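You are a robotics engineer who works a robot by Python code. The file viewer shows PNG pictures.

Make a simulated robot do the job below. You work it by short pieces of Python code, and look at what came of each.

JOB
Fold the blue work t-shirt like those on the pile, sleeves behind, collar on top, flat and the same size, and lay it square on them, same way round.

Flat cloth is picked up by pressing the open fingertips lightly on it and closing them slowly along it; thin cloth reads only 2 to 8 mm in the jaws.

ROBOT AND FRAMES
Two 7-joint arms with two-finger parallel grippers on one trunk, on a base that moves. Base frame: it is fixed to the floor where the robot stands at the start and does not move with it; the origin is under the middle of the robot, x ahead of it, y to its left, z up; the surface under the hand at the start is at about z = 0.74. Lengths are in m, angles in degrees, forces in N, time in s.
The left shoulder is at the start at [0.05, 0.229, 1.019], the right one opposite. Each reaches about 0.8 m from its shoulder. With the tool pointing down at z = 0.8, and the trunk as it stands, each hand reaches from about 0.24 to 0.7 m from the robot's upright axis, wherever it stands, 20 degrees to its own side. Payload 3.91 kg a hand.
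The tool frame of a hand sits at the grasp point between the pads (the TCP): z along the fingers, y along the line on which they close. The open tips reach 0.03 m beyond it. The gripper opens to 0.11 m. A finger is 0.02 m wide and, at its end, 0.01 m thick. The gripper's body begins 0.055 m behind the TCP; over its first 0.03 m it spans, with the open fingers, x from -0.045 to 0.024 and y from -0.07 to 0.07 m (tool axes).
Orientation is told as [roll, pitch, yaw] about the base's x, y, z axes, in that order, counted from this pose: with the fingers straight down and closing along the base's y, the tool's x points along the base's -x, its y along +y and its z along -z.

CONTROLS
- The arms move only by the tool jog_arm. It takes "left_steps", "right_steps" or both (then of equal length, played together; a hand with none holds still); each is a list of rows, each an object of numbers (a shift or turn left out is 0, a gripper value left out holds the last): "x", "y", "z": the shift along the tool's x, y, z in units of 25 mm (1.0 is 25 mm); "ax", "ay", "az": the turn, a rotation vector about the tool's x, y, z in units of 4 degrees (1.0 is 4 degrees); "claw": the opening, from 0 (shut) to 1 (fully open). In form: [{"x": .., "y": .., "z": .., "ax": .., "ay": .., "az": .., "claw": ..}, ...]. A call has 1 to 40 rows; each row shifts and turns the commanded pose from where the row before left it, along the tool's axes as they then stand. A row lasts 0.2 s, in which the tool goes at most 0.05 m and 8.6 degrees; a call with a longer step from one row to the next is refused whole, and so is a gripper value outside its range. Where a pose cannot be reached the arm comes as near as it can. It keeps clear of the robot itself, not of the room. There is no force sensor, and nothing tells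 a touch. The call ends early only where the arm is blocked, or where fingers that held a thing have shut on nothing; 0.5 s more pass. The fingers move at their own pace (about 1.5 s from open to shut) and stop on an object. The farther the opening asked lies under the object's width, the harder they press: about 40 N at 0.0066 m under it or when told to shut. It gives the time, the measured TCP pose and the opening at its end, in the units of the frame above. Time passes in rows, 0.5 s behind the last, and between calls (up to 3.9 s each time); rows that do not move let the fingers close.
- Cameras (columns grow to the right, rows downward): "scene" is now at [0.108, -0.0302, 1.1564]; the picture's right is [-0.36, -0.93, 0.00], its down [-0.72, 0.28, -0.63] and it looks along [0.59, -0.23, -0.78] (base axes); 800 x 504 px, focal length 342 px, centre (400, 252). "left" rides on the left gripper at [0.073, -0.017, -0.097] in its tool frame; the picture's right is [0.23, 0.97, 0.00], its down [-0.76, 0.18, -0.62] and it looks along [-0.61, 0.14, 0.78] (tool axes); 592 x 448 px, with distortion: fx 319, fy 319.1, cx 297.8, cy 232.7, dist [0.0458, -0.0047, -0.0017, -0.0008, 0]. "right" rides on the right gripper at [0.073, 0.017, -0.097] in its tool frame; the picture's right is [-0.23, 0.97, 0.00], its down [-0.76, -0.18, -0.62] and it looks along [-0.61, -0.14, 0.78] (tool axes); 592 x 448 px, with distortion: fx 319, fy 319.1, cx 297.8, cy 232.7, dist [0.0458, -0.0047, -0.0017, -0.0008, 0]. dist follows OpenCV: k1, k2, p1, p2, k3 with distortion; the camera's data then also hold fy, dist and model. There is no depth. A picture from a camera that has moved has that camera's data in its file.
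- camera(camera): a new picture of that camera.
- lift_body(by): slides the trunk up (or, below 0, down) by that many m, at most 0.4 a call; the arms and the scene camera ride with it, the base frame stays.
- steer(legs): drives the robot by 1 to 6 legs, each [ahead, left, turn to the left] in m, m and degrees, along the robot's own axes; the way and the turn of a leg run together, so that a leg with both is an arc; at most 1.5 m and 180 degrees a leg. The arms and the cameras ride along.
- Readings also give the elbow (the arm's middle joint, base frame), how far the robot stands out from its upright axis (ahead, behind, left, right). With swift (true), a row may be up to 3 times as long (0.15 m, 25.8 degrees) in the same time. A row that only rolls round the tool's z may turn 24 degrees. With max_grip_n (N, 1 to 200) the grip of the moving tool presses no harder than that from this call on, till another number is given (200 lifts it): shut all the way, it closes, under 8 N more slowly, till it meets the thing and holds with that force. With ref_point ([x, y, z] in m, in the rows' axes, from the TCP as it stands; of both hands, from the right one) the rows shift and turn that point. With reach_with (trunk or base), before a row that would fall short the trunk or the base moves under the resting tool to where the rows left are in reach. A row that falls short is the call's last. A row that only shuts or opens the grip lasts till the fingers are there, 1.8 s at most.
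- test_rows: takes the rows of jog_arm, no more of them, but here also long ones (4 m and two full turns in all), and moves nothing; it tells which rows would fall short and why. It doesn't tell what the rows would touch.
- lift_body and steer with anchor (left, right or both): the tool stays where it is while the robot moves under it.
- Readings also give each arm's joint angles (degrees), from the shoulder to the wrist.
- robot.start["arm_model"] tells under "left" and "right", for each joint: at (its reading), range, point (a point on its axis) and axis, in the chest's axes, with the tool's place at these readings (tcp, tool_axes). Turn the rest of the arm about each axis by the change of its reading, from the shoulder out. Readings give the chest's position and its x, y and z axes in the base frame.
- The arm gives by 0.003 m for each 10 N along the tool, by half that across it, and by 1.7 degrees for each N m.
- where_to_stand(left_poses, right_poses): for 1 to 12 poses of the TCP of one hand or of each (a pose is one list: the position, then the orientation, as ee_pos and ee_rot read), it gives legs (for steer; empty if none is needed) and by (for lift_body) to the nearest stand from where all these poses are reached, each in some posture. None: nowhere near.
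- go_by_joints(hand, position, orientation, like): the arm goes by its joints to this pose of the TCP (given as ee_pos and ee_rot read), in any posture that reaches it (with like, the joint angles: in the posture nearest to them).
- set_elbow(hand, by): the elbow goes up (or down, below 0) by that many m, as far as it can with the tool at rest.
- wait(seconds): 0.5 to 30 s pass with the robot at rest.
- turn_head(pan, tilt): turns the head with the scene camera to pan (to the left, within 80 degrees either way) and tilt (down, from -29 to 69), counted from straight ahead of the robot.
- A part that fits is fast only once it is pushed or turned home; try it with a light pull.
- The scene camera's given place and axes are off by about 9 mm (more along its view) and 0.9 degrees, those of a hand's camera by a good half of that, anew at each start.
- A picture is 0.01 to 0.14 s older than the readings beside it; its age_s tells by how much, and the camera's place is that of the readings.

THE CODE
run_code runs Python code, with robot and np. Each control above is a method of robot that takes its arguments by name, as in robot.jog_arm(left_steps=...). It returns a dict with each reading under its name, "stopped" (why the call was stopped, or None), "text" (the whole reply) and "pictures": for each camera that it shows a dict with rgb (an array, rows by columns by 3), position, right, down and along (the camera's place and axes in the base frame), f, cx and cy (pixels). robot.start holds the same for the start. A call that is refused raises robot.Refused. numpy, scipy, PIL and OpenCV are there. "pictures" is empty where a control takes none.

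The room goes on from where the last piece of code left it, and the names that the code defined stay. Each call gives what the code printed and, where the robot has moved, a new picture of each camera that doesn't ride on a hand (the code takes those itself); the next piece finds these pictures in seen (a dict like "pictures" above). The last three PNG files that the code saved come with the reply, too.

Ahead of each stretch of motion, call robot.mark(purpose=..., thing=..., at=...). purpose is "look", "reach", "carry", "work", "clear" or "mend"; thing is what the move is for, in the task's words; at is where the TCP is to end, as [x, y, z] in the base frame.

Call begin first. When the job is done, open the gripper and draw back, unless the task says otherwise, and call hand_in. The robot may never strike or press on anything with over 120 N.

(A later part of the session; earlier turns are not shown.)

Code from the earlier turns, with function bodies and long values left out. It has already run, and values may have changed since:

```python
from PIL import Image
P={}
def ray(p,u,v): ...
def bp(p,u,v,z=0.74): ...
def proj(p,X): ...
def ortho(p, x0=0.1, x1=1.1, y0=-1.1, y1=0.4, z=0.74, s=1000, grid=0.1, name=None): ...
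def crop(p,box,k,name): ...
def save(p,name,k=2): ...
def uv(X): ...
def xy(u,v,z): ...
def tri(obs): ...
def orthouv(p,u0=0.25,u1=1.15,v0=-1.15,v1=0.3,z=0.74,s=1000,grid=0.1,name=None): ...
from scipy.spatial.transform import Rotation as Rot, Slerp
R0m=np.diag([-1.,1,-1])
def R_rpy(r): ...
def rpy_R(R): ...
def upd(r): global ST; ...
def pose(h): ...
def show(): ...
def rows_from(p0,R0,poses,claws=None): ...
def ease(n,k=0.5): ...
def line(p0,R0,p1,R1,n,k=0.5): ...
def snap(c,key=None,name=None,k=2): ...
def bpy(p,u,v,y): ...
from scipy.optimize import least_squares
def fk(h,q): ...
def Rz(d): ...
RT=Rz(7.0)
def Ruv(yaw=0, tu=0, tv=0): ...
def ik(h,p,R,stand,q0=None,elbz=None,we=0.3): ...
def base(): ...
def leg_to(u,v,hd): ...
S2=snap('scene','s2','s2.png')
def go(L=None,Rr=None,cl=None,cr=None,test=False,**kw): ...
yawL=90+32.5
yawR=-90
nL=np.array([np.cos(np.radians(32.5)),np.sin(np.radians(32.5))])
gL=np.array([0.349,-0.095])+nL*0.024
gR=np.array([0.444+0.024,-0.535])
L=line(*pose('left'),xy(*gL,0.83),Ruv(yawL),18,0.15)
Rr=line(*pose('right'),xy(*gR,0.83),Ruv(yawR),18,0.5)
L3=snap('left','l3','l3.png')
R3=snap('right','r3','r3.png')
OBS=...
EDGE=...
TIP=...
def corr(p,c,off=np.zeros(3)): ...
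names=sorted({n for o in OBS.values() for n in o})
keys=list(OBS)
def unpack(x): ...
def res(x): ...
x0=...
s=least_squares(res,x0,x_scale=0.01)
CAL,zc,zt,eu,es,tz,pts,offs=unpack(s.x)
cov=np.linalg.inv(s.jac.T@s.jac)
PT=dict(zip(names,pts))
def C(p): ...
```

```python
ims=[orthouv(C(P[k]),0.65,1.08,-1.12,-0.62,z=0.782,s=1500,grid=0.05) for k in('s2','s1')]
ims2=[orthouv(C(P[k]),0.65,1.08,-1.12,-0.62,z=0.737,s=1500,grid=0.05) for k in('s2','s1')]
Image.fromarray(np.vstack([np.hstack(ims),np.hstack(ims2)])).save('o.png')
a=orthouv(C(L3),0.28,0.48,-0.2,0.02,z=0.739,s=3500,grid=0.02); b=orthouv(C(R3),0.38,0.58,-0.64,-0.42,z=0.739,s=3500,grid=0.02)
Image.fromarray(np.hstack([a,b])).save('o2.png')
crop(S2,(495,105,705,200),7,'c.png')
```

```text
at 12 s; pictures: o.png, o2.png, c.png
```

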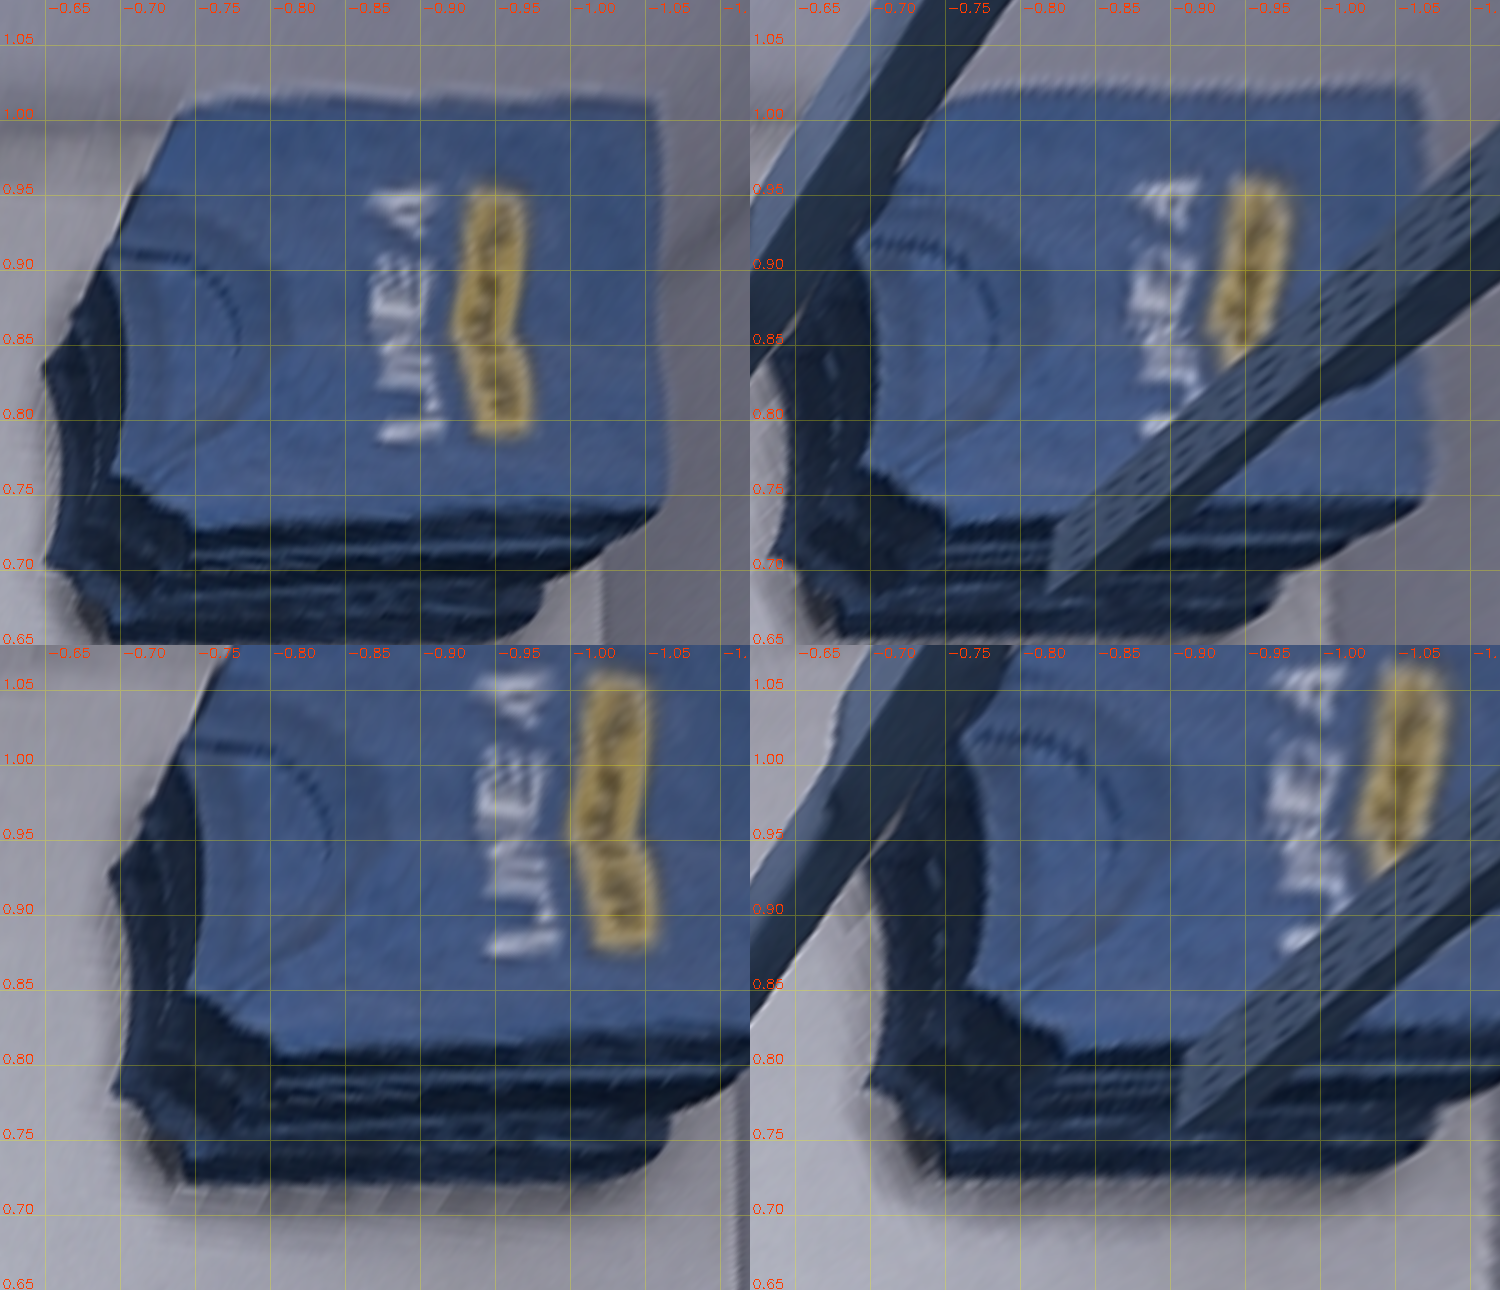

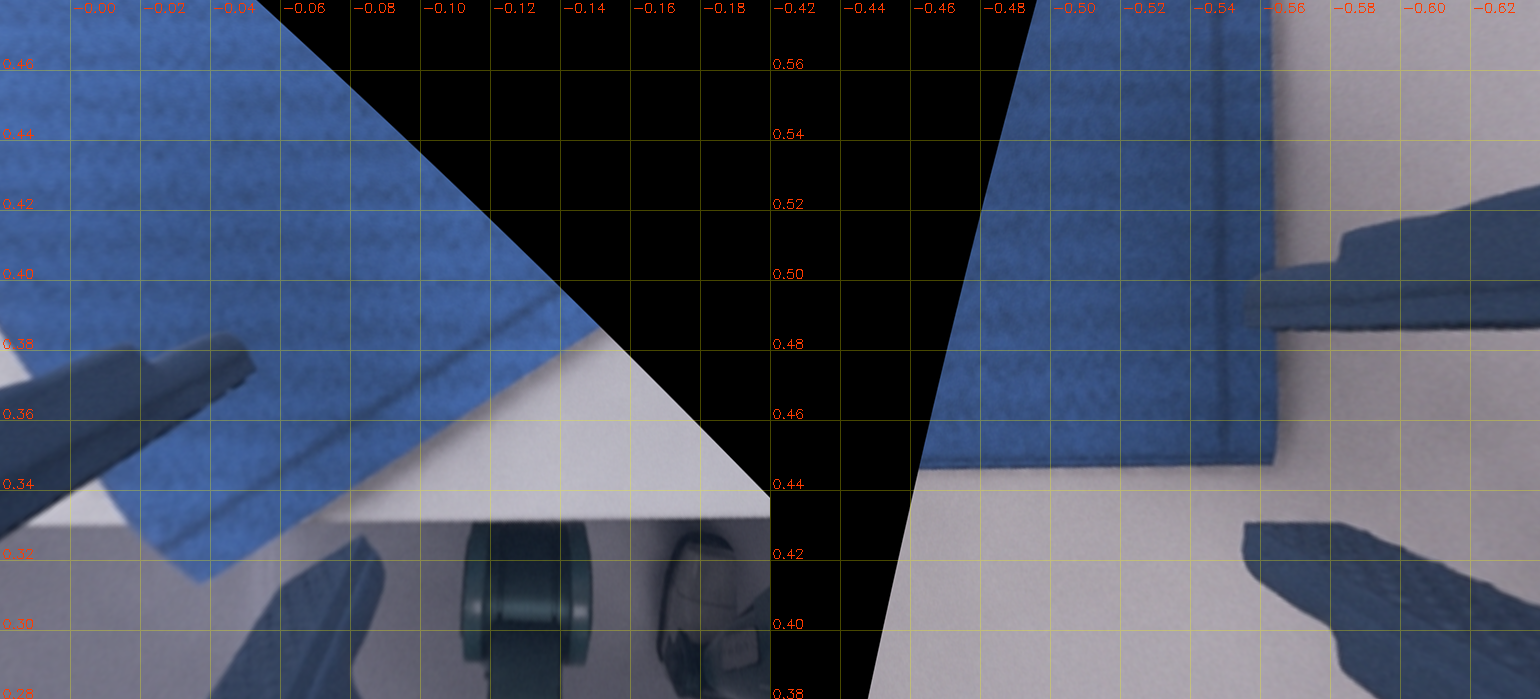

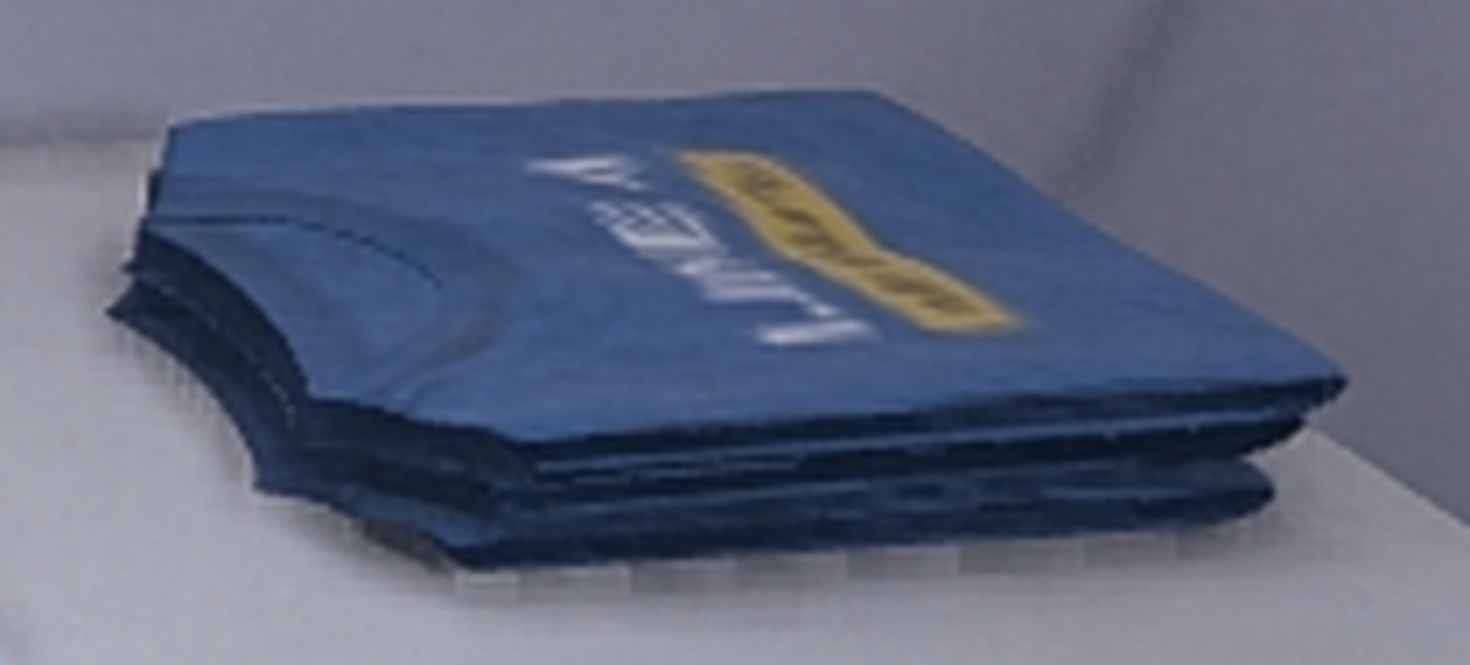

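```python
gL=np.array([0.3692,-0.082]); gR=np.array([0.471,-0.535])
def down(h,g,z,R,n=7):
    p0,R0=pose(h); p1=xy(*g,z); out=[]
    rv=Rot.from_matrix(R@R0.T).as_rotvec()
    for t in np.arange(1,n+1)/n:
        s=np.sin(t*np.pi/2); out.append((p0+(p1-p0)*s,Rot.from_rotvec(rv*s).as_matrix()@R0))
    return out
go(down('left',gL,0.766,Ruv(yawL)),down('right',gR,0.766,Ruv(yawR)))
L4=snap('left','l4','l.png'); R4=snap('right','r4','r.png')
```

```text
left uv [ 0.3696 -0.0824  0.7738] rot [-0.1, 0.4, 129.1] w 0.0362 q [108.8, 49.9, -124.2, 112.1, -85.9, 67.2, 6.8] elb [0.232 0.161 1.076]
right uv [ 0.471  -0.5357  0.7673] rot [-0.1, 0.1, -83.0] w 0.0362 q [99.1, 26.9, -120.1, 67.1, -71.3, 70.1, -62.2] elb [ 0.212 -0.652  1.054]
t 13.5 base uv [-0.0728 -0.2601] head 0.0 chest [-0.0758 -0.2606  1.0185] out [0.64, 0.3, 0.53, 0.43] stopped None
at 14 s; pictures: scene, l.png, r.png
```

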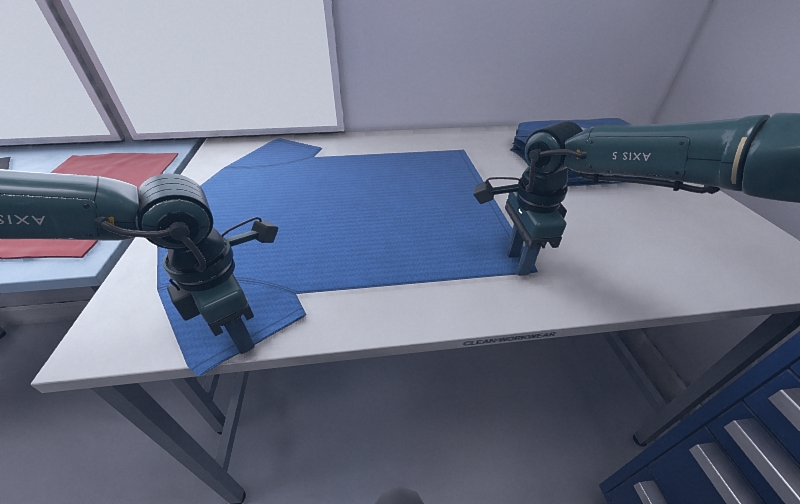

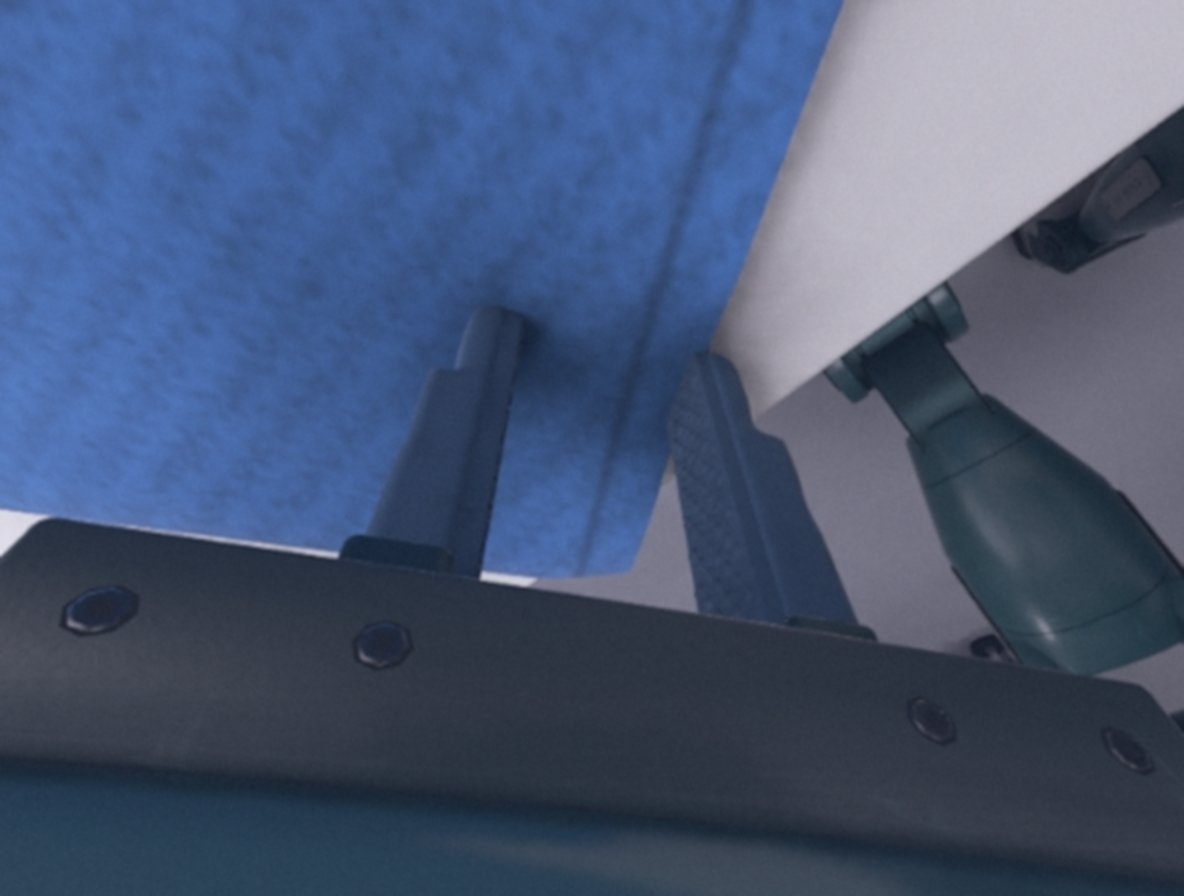

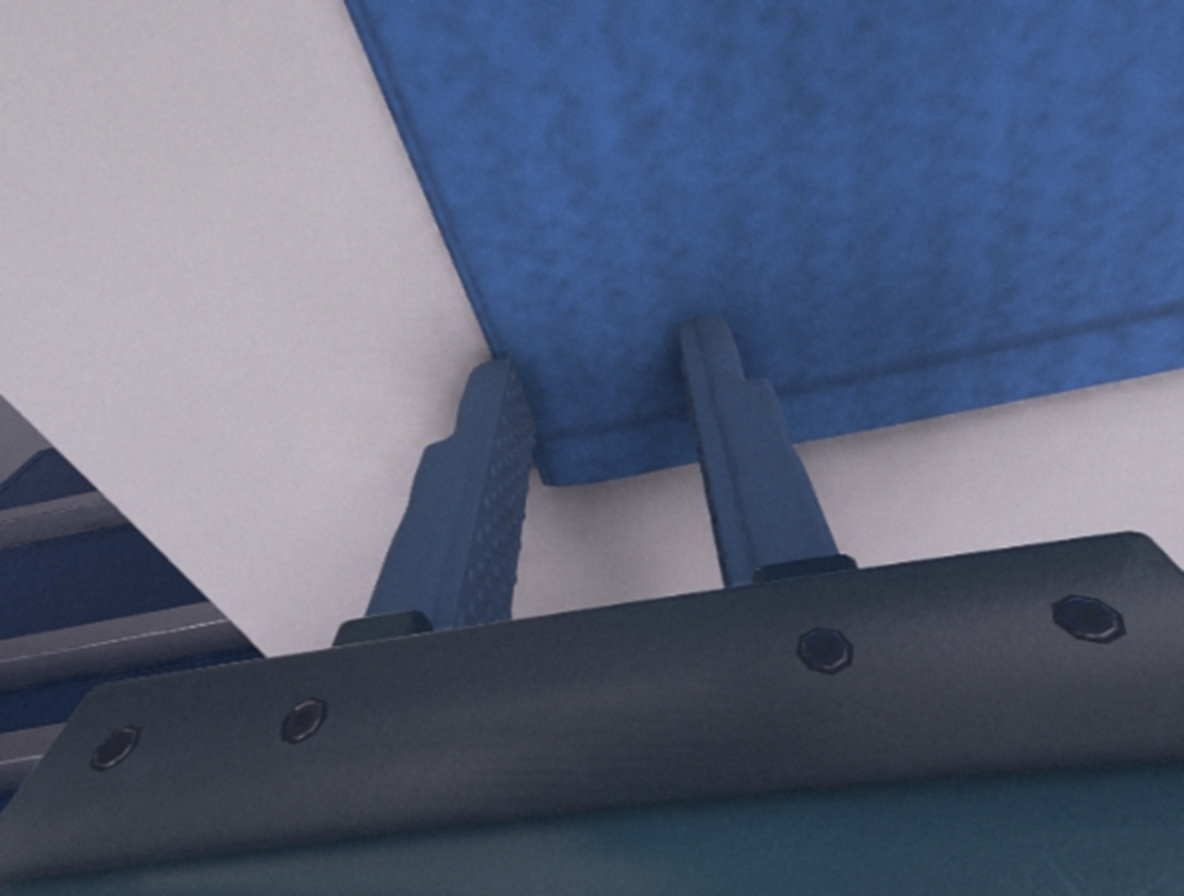

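```python
r=upd(robot.jog_arm(left_steps=[dict(z=-0.004/0.025),dict(claw=0.29)],right_steps=[dict(z=0.0025/0.025),dict(claw=0.29)])); show()
```

```text
left uv [ 0.3697 -0.0824  0.7739] rot [0.0, 0.4, 129.1] w 0.0313 q [108.8, 50.0, -124.1, 112.2, -85.7, 67.3, 6.7] elb [0.232 0.161 1.076]
right uv [ 0.4718 -0.5356  0.7674] rot [0.4, 0.1, -83.1] w 0.0302 q [99.3, 27.1, -120.1, 67.6, -71.7, 69.6, -61.8] elb [ 0.212 -0.653  1.054]
t 14.9 base uv [-0.0727 -0.2602] head 0.0 chest [-0.0755 -0.2606  1.0182] out [0.64, 0.3, 0.53, 0.43] stopped None
at 15 s; pictures: scene
```

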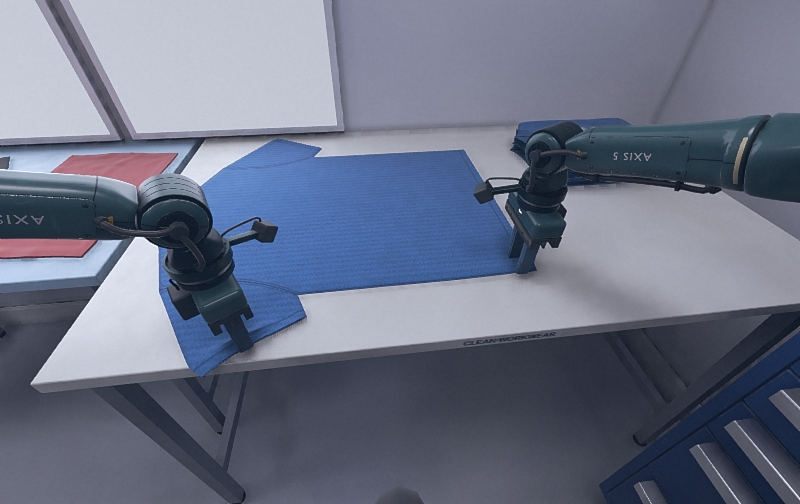

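```python
CMD={'left':(xy(*gL,0.770),Ruv(yawL)),'right':(xy(*gR,0.7635),Ruv(yawR))}
def go(L=None,Rr=None,cl=None,cr=None,test=False,**kw):
    a={}; fin={}
    n=max(len(L) if L else 0,len(Rr) if Rr else 0)
    for h,ps,c in(('left',L,cl),('right',Rr,cr)):
        if ps:
            ps=list(ps)+[ps[-1]]*(n-len(ps))
            if c is not None and np.isscalar(c): c=[c]*n
            if c is not None: c=list(c)+[None]*(n-len(c))
            a[h+'_steps']=rows_from(*CMD[h],ps,c); fin[h]=ps[-1]
    if test:
        t=robot.test_rows(**a); print(t['text']); return t
    r=upd(robot.jog_arm(**a,**kw)); show()
    for h in fin:
        CMD[h]=fin[h] if r['stopped'] is None else pose(h)
        print(h,'meas-cmd',uv(pose(h)[0]-fin[h][0]).round(4),np.degrees(Rot.from_matrix(pose(h)[1]@fin[h][1].T).magnitude()).round(1))
    return r
cl=[0.25,0.21,0.17,0.13,0.09,0.05,0.0,0.0]
go([CMD['left']]*8,[CMD['right']]*8,cl,cl)
snap('left','l5','l.png'); snap('right','r5','r.png'); snap('scene','s5','s.png');
```

```text
left uv [ 0.3696 -0.0828  0.774 ] rot [0.0, 0.2, 129.1] w 0.0032 q [108.8, 49.9, -124.0, 112.1, -85.6, 67.5, 6.8] elb [0.233 0.161 1.076]
right uv [ 0.4723 -0.5353  0.7677] rot [0.2, 0.3, -83.3] w 0.0038 q [99.1, 26.9, -119.9, 67.1, -71.3, 69.9, -61.9] elb [ 0.212 -0.652  1.053]
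t 18.1 base uv [-0.0727 -0.2601] head 0.0 chest [-0.0755 -0.2606  1.0182] out [0.64, 0.3, 0.53, 0.43] stopped None
left meas-cmd [ 0.0004 -0.0008  0.004 ] 0.4
right meas-cmd [ 0.0013 -0.0003  0.0042] 0.5
at 18 s; pictures: scene, l.png, r.png, s.png
```

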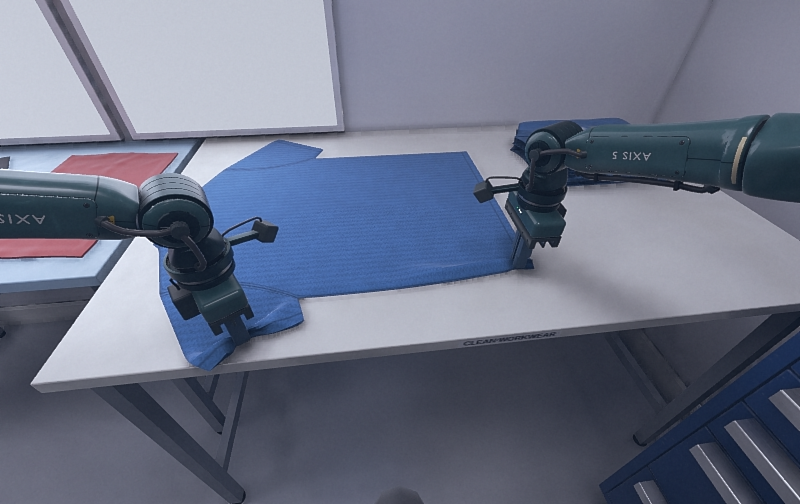

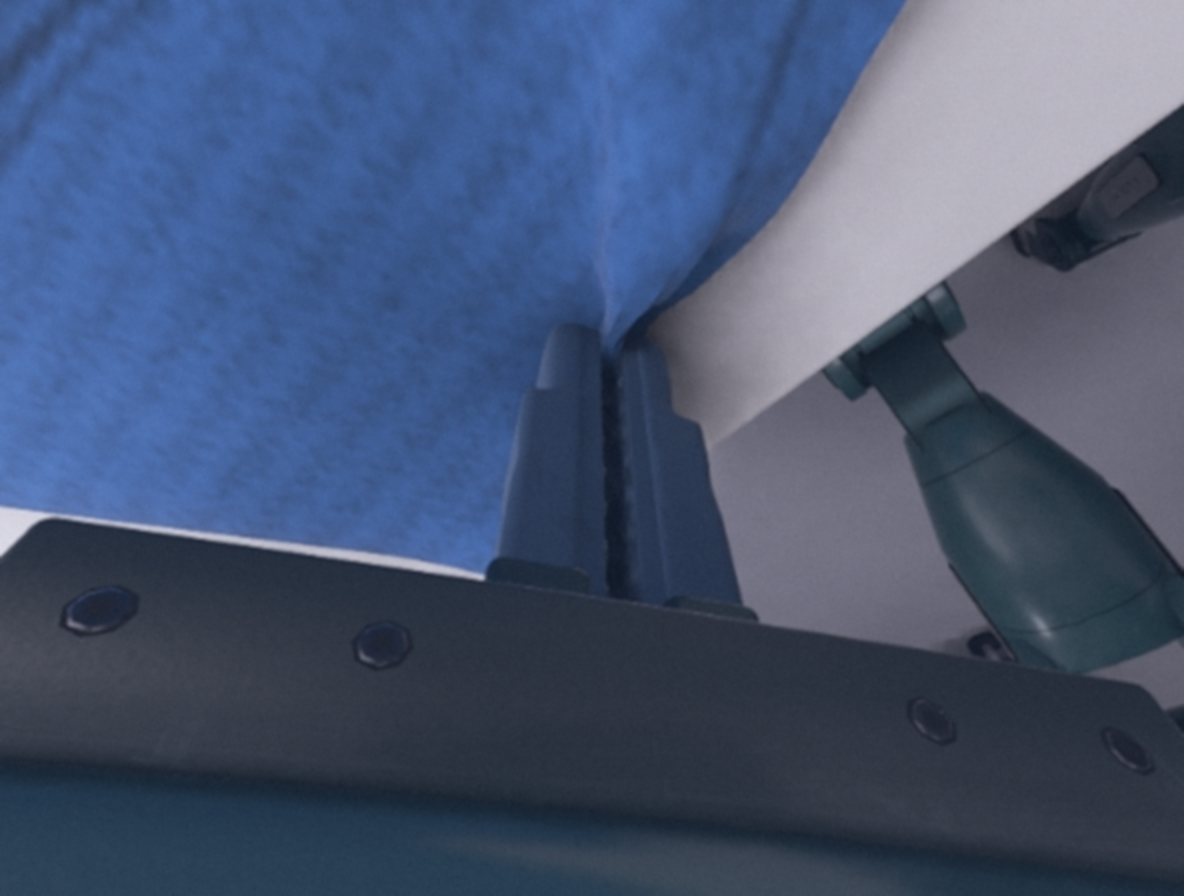

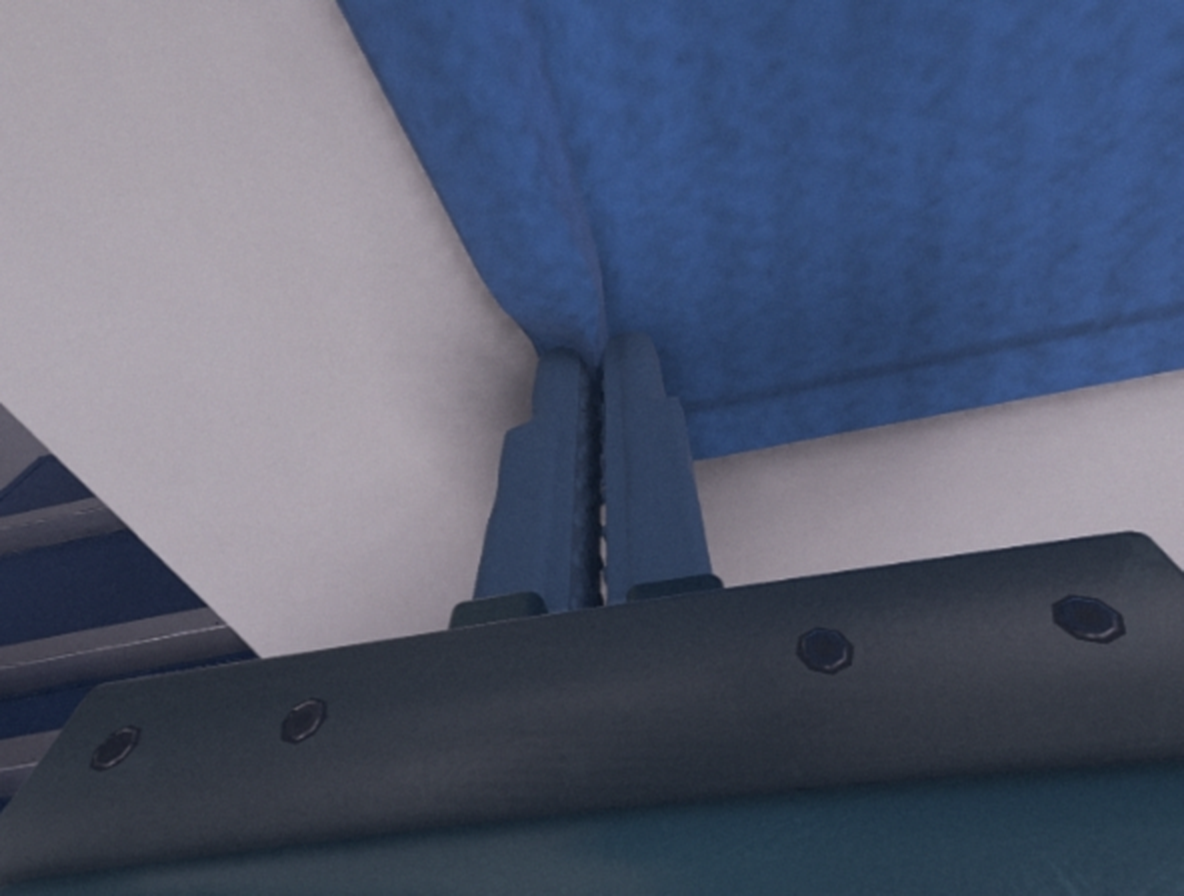

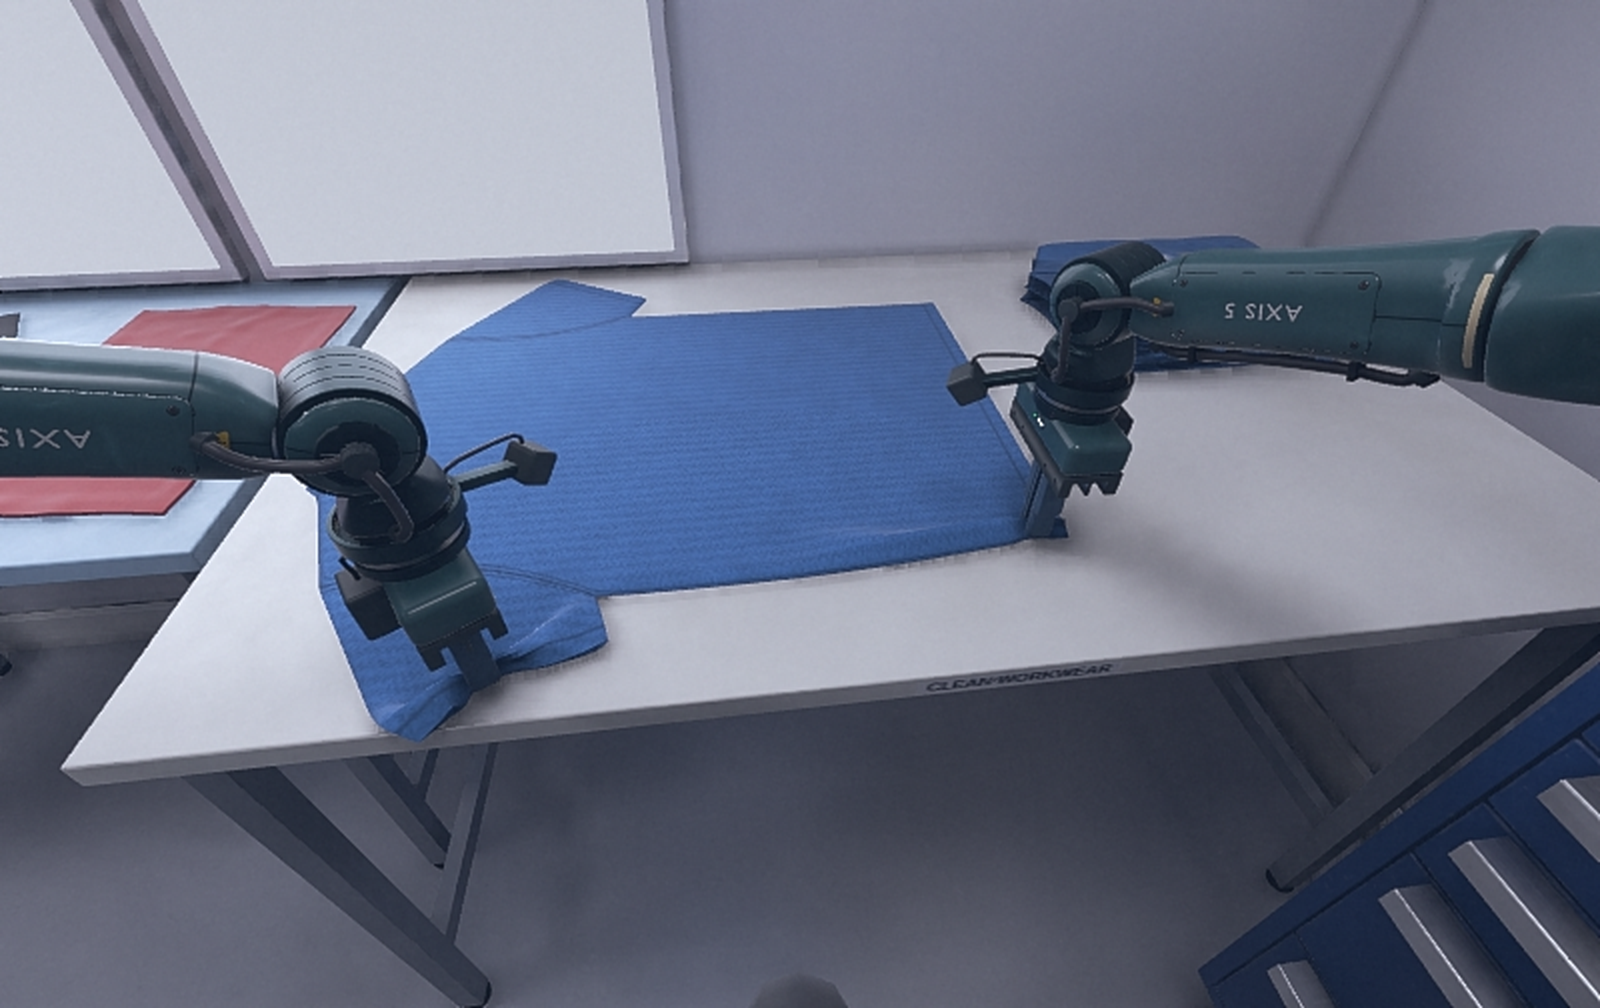

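```python
def path(pts,n,k=0.6):
    # smooth spline through (pos,R) way points, sampled by arc length
    from scipy.interpolate import PchipInterpolator
    Pp=np.array([p for p,_ in pts]); Rs=Rot.from_matrix(np.array([R for _,R in pts]))
    d=np.linalg.norm(np.diff(Pp,axis=0),axis=1)+0.08*np.array([(Rs[i+1]*Rs[i].inv()).magnitude() for i in range(len(pts)-1)])+1e-6
    s=np.r_[0,np.cumsum(d)]/d.sum(); f=PchipInterpolator(s,Pp); sl=Slerp(s,Rs)
    return [(f(t),sl(min(t,1.0)).as_matrix()) for t in ease(n,k)]
D=0.15
L=path([CMD['left'],(xy(gL[0]-0.003,gL[1],0.784),Ruv(yawL)),(xy(gL[0]-0.03,gL[1],0.792),Ruv(yawL)),(xy(gL[0]-D,gL[1],0.794),Ruv(yawL))],13)
Rr=path([CMD['right'],(xy(gR[0]-0.003,gR[1],0.7775),Ruv(yawR)),(xy(gR[0]-0.03,gR[1],0.7855),Ruv(yawR)),(xy(gR[0]-D,gR[1],0.7875),Ruv(yawR))],13)
t=go(L,Rr,test=True)
if 'every row' in t['text']:
    robot.mark(purpose="work",thing="blue t-shirt: draw it within reach",at=[float(x) for x in L[-1][0]])
    go(L,Rr)
    snap('left','l6','l.png'); snap('right','r6'); p=snap('scene','s6','s.png'); orthouv(C(p),0.1,1.1,-0.75,0.3,z=0.738,s=1300,grid=0.05,name='o.png');
```

```text
left hand would fall short: row 13 (row 13: joint 4 at its end (1 is at the shoulder); short by 0.003 m and 0.0 degrees; the last pose is in reach with the trunk moved by 0.05 m; with reach_with the robot looks for a place from which the rows are in reach)
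at 18 s; pictures: scene
```

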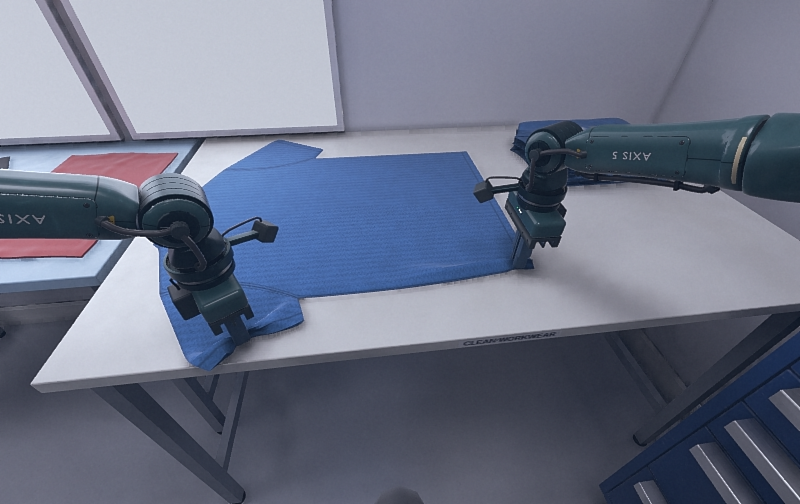

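```python
D=0.16
L=path([CMD['left'],(xy(gL[0]-0.003,gL[1],0.784),Ruv(yawL)),(xy(gL[0]-0.03,gL[1],0.792),Ruv(yawL)),(xy(gL[0]-D+0.005,gL[1],0.794),Ruv(yawL,-10))],13)
Rr=path([CMD['right'],(xy(gR[0]-0.003,gR[1],0.7775),Ruv(yawR)),(xy(gR[0]-0.03,gR[1],0.7855),Ruv(yawR)),(xy(gR[0]-D,gR[1],0.7875),Ruv(yawR))],13)
t=go(L,Rr,test=True)
if 'every row' in t['text']:
    robot.mark(purpose="work",thing="blue t-shirt: draw it within reach",at=[float(x) for x in L[-1][0]])
    go(L,Rr)
    snap('left','l6','l.png'); snap('right','r6'); p=snap('scene','s6','s.png'); orthouv(C(p),0.1,1.1,-0.75,0.3,z=0.738,s=1300,grid=0.05,name='o.png');
```

```text
every row is in reach
left uv [ 0.2147 -0.081   0.7946] rot [8.7, -5.6, 129.0] w 0.0032 q [111.3, 60.4, -122.5, 138.7, -82.8, 74.9, 22.2] elb [0.193 0.201 1.069]
right uv [ 0.3117 -0.5352  0.7875] rot [-0.3, 0.2, -83.3] w 0.0038 q [111.5, 49.4, -124.6, 113.0, -83.3, 68.3, -38.6] elb [ 0.122 -0.742  1.086]
t 21.3 base uv [-0.0727 -0.2601] head 0.0 chest [-0.0748 -0.2608  1.0183] out [0.48, 0.3, 0.56, 0.53] stopped None
left meas-cmd [0.0005 0.001  0.0006] 0.4
right meas-cmd [ 0.0007 -0.0002  0.    ] 0.5
at 22 s; pictures: scene, l.png, s.png, o.png
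```

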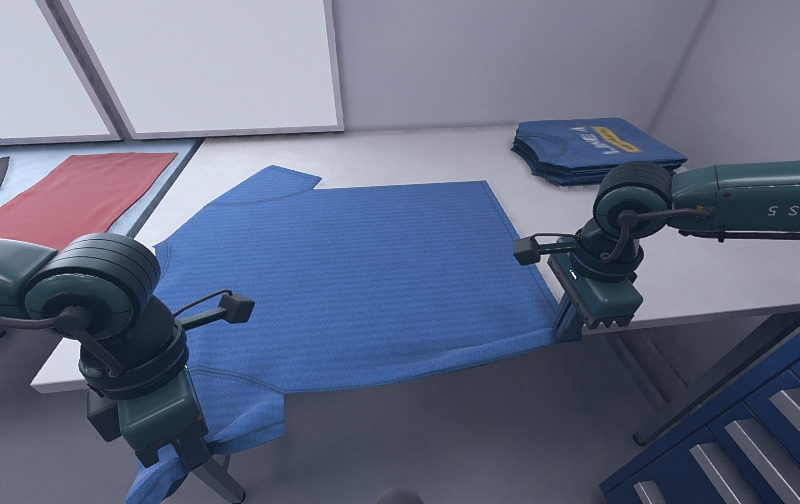

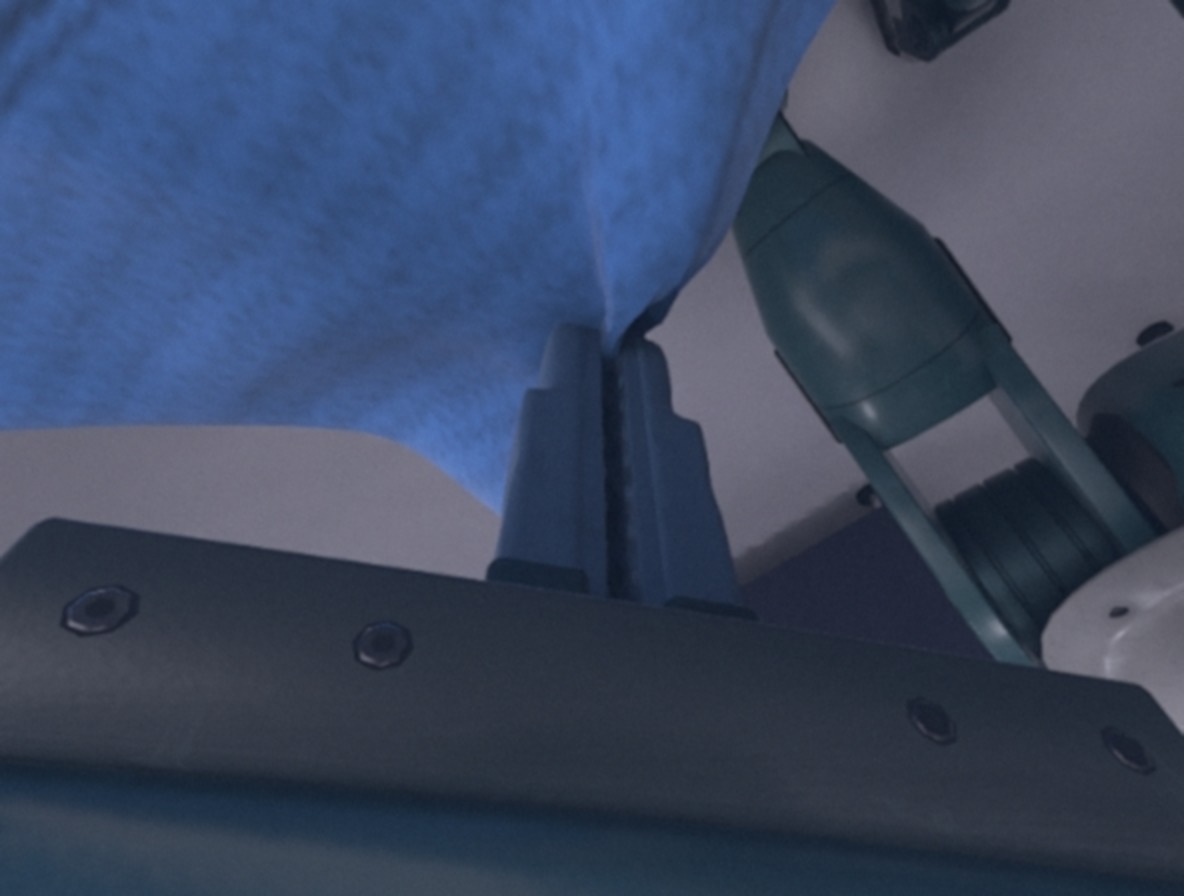

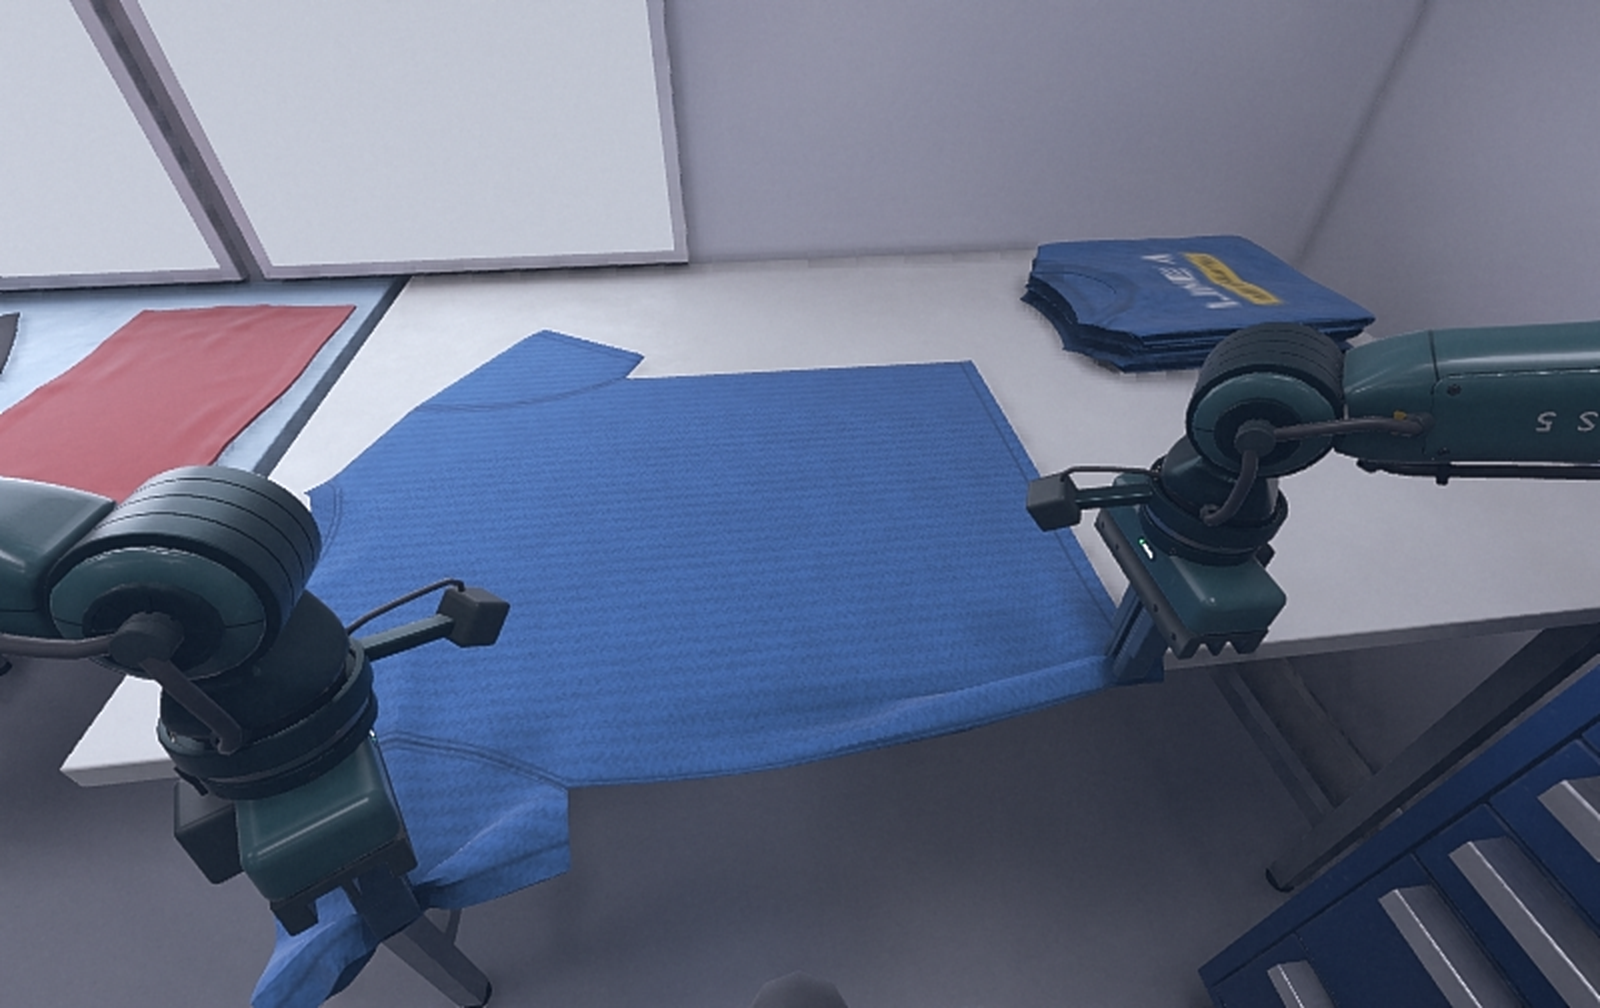

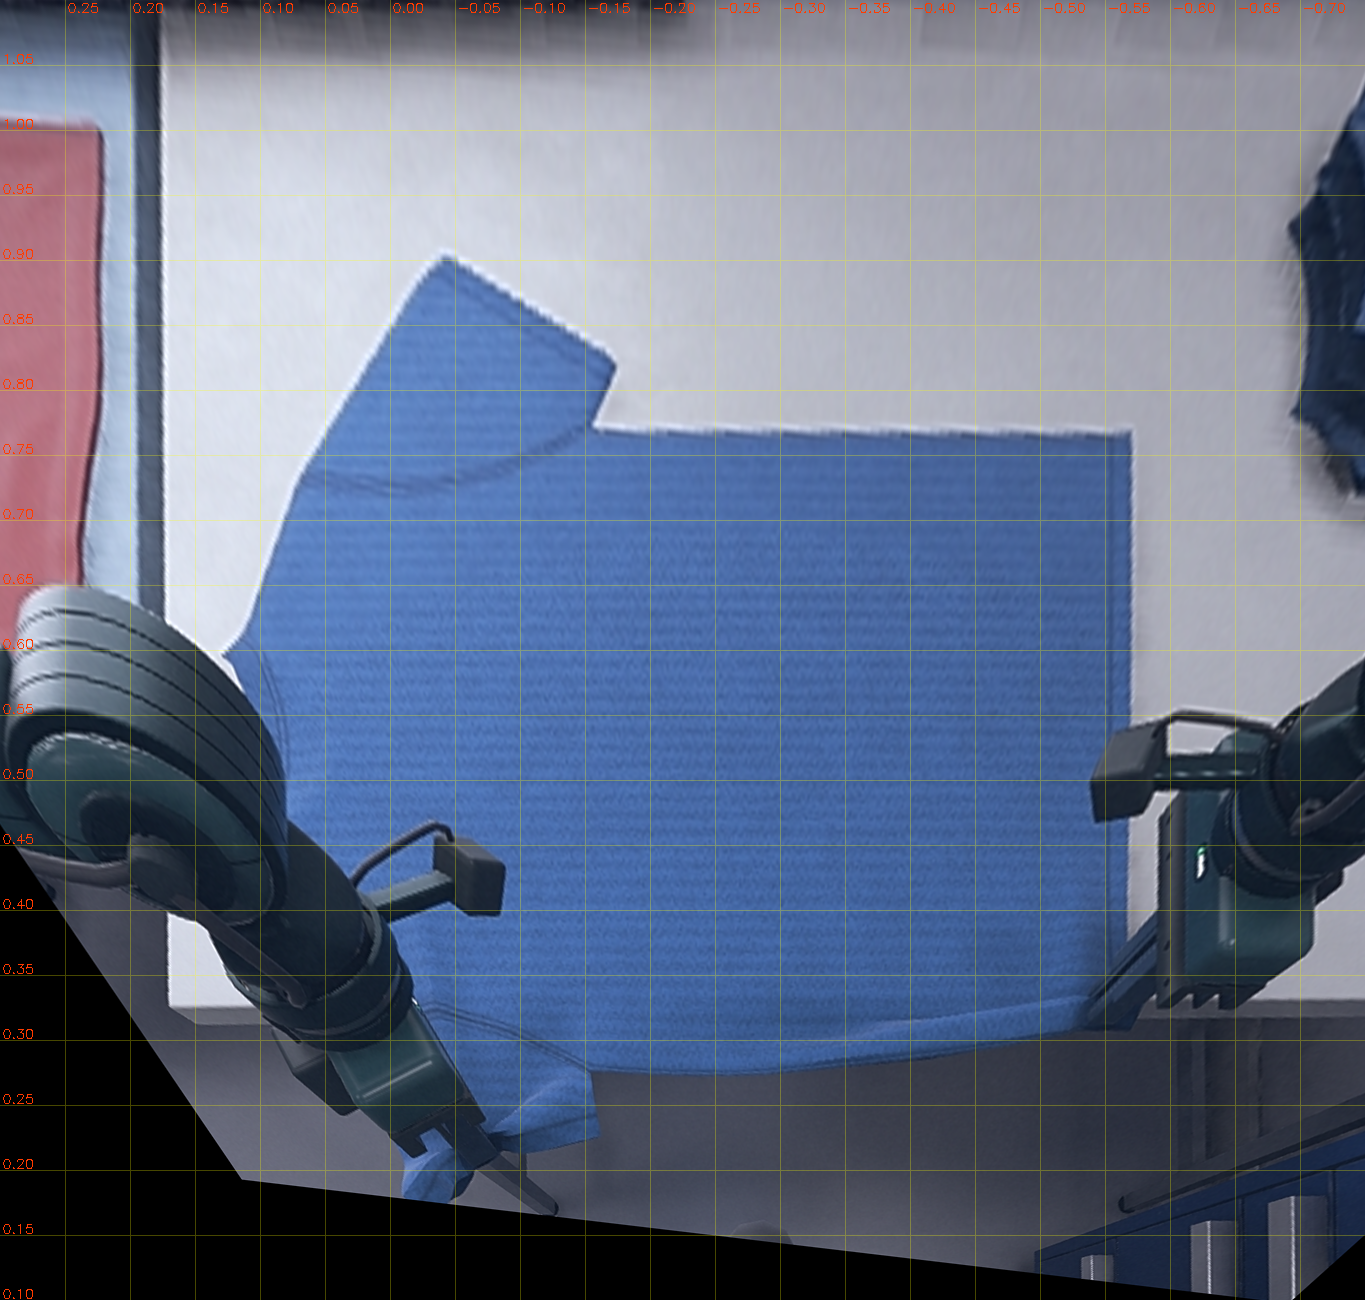

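```python
ZT={'left':0.743,'right':0.7365}   # told height of the fingertips on the table
def tip(h):
    p,R=CMD[h]; return uv(p+R[:,2]*0.03)
def from_tip(t,R): return (xy(*t)-R[:,2]*0.03,R)
def Rfold(phi,yaw0,edge_ang,sgn,lean):
    # sgn=+1: flap goes from near to far. edge_ang: angle of the held edge to the fold line. lean: extra turn about the held edge
    e=Rz(edge_ang)@np.array([0,1,0.])
    M=Rot.from_rotvec(np.array([0,1,0.])*np.radians(sgn*phi))*Rot.from_rotvec(e*np.radians(sgn*(-phi+lean)))
    return RT@M.as_matrix()@Rz(yaw0)@R0m
def arc(h,end,H,yaw0,ea,sgn,lean,n,pw=1.15):
    t0=tip(h); R0=CMD[h][1]; out=[]
    dR=Rot.from_matrix(R0@Rfold(0,yaw0,ea,sgn,0).T).as_rotvec()
    for s in ease(n,0.5):
        ph=np.pi*s; w=(1-np.cos(ph))/2
        t=t0+(np.array(end)-t0)*w; zb=t[2]; t[2]=zb+(ZT[h]+H-(t0[2]+end[2])/2)*np.sin(ph)**pw if s<1 else zb
        R=Rot.from_rotvec(dR*max(0,1-s*2.5)).as_matrix()@Rfold(180*s,yaw0,ea,sgn,lean*s)
        out.append(from_tip(t,R))
    return out
L=arc('left',(0.532,-0.080,ZT['left']+0.022),0.15,yawL,32.5,1,16,24)
Rr=arc('right',(0.428,-0.537,ZT['right']+0.024),0.062,yawR,0,1,27,24)
for i in(5,11,17,23): print(uv(L[i][0]).round(3),(RT.T@L[i][1][:,2]).round(2),rpy_R(L[i][1]).round(0),uv(Rr[i][0]).round(3),(RT.T@Rr[i][1][:,2]).round(2))
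t=go(L,Rr,test=True)
```

```text
[ 0.246 -0.09   0.862] [-0.21  0.29 -0.93] [  3. -21. 123.] [ 0.325 -0.535  0.809] [-0.09  0.   -1.  ]
[ 0.375 -0.097  0.918] [-0.14  0.53 -0.84] [  8. -32.  97.] [ 0.377 -0.536  0.828] [-0.23 -0.   -0.97]
[ 0.505 -0.092  0.861] [-0.13  0.4  -0.91] [ 17. -18.  70.] [ 0.428 -0.537  0.809] [-0.37 -0.   -0.93]
[ 0.539 -0.084  0.794] [-0.23  0.15 -0.96] [16.  0. 65.] [ 0.442 -0.537  0.787] [-0.45  0.   -0.89]
every row is in reach
at 22 s; pictures: scene
```

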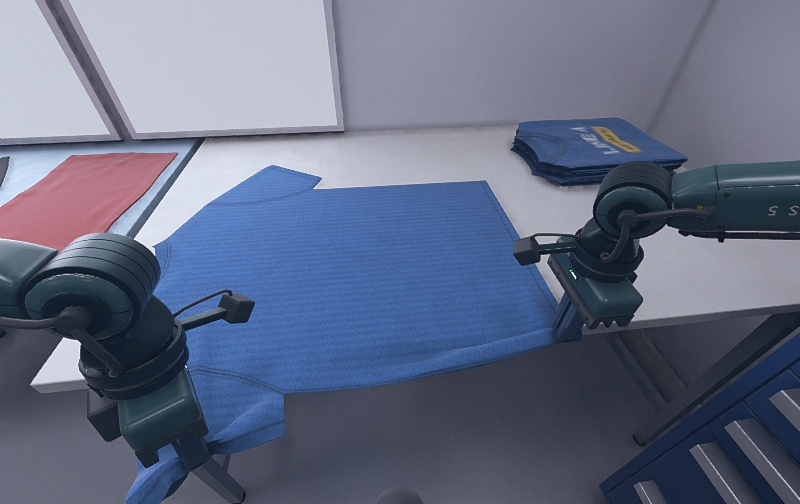

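```python
robot.mark(purpose="work",thing="blue t-shirt: fold the near side and sleeve onto the back",at=[float(x) for x in L[-1][0]])
go(L,Rr)
snap('left','l7','l.png'); snap('right','r7','r.png'); p=snap('scene','s7'); orthouv(C(p),0.25,1.0,-0.7,0.25,z=0.742,s=1500,grid=0.05,name='o.png');
```

```text
left uv [ 0.5392 -0.0856  0.7931] rot [16.1, 0.3, 64.3] w 0.0032 q [92.5, 17.9, -110.4, 39.4, -74.5, 95.6, -96.2] elb [3.110e-01 1.000e-03 1.024e+00]
right uv [ 0.4417 -0.5375  0.7872] rot [-27.3, 0.3, -83.2] w 0.0035 q [93.0, 15.1, -117.8, 40.3, -59.8, 101.6, -75.6] elb [ 0.241 -0.594  1.025]
t 27.1 base uv [-0.0727 -0.2601] head 0.0 chest [-0.0748 -0.2608  1.0181] out [0.69, 0.3, 0.37, 0.36] stopped None
left meas-cmd [ 0.0002 -0.0012 -0.0007] 0.4
right meas-cmd [ 0.0001 -0.0005 -0.    ] 0.5
at 28 s; pictures: scene, l.png, r.png, o.png
```

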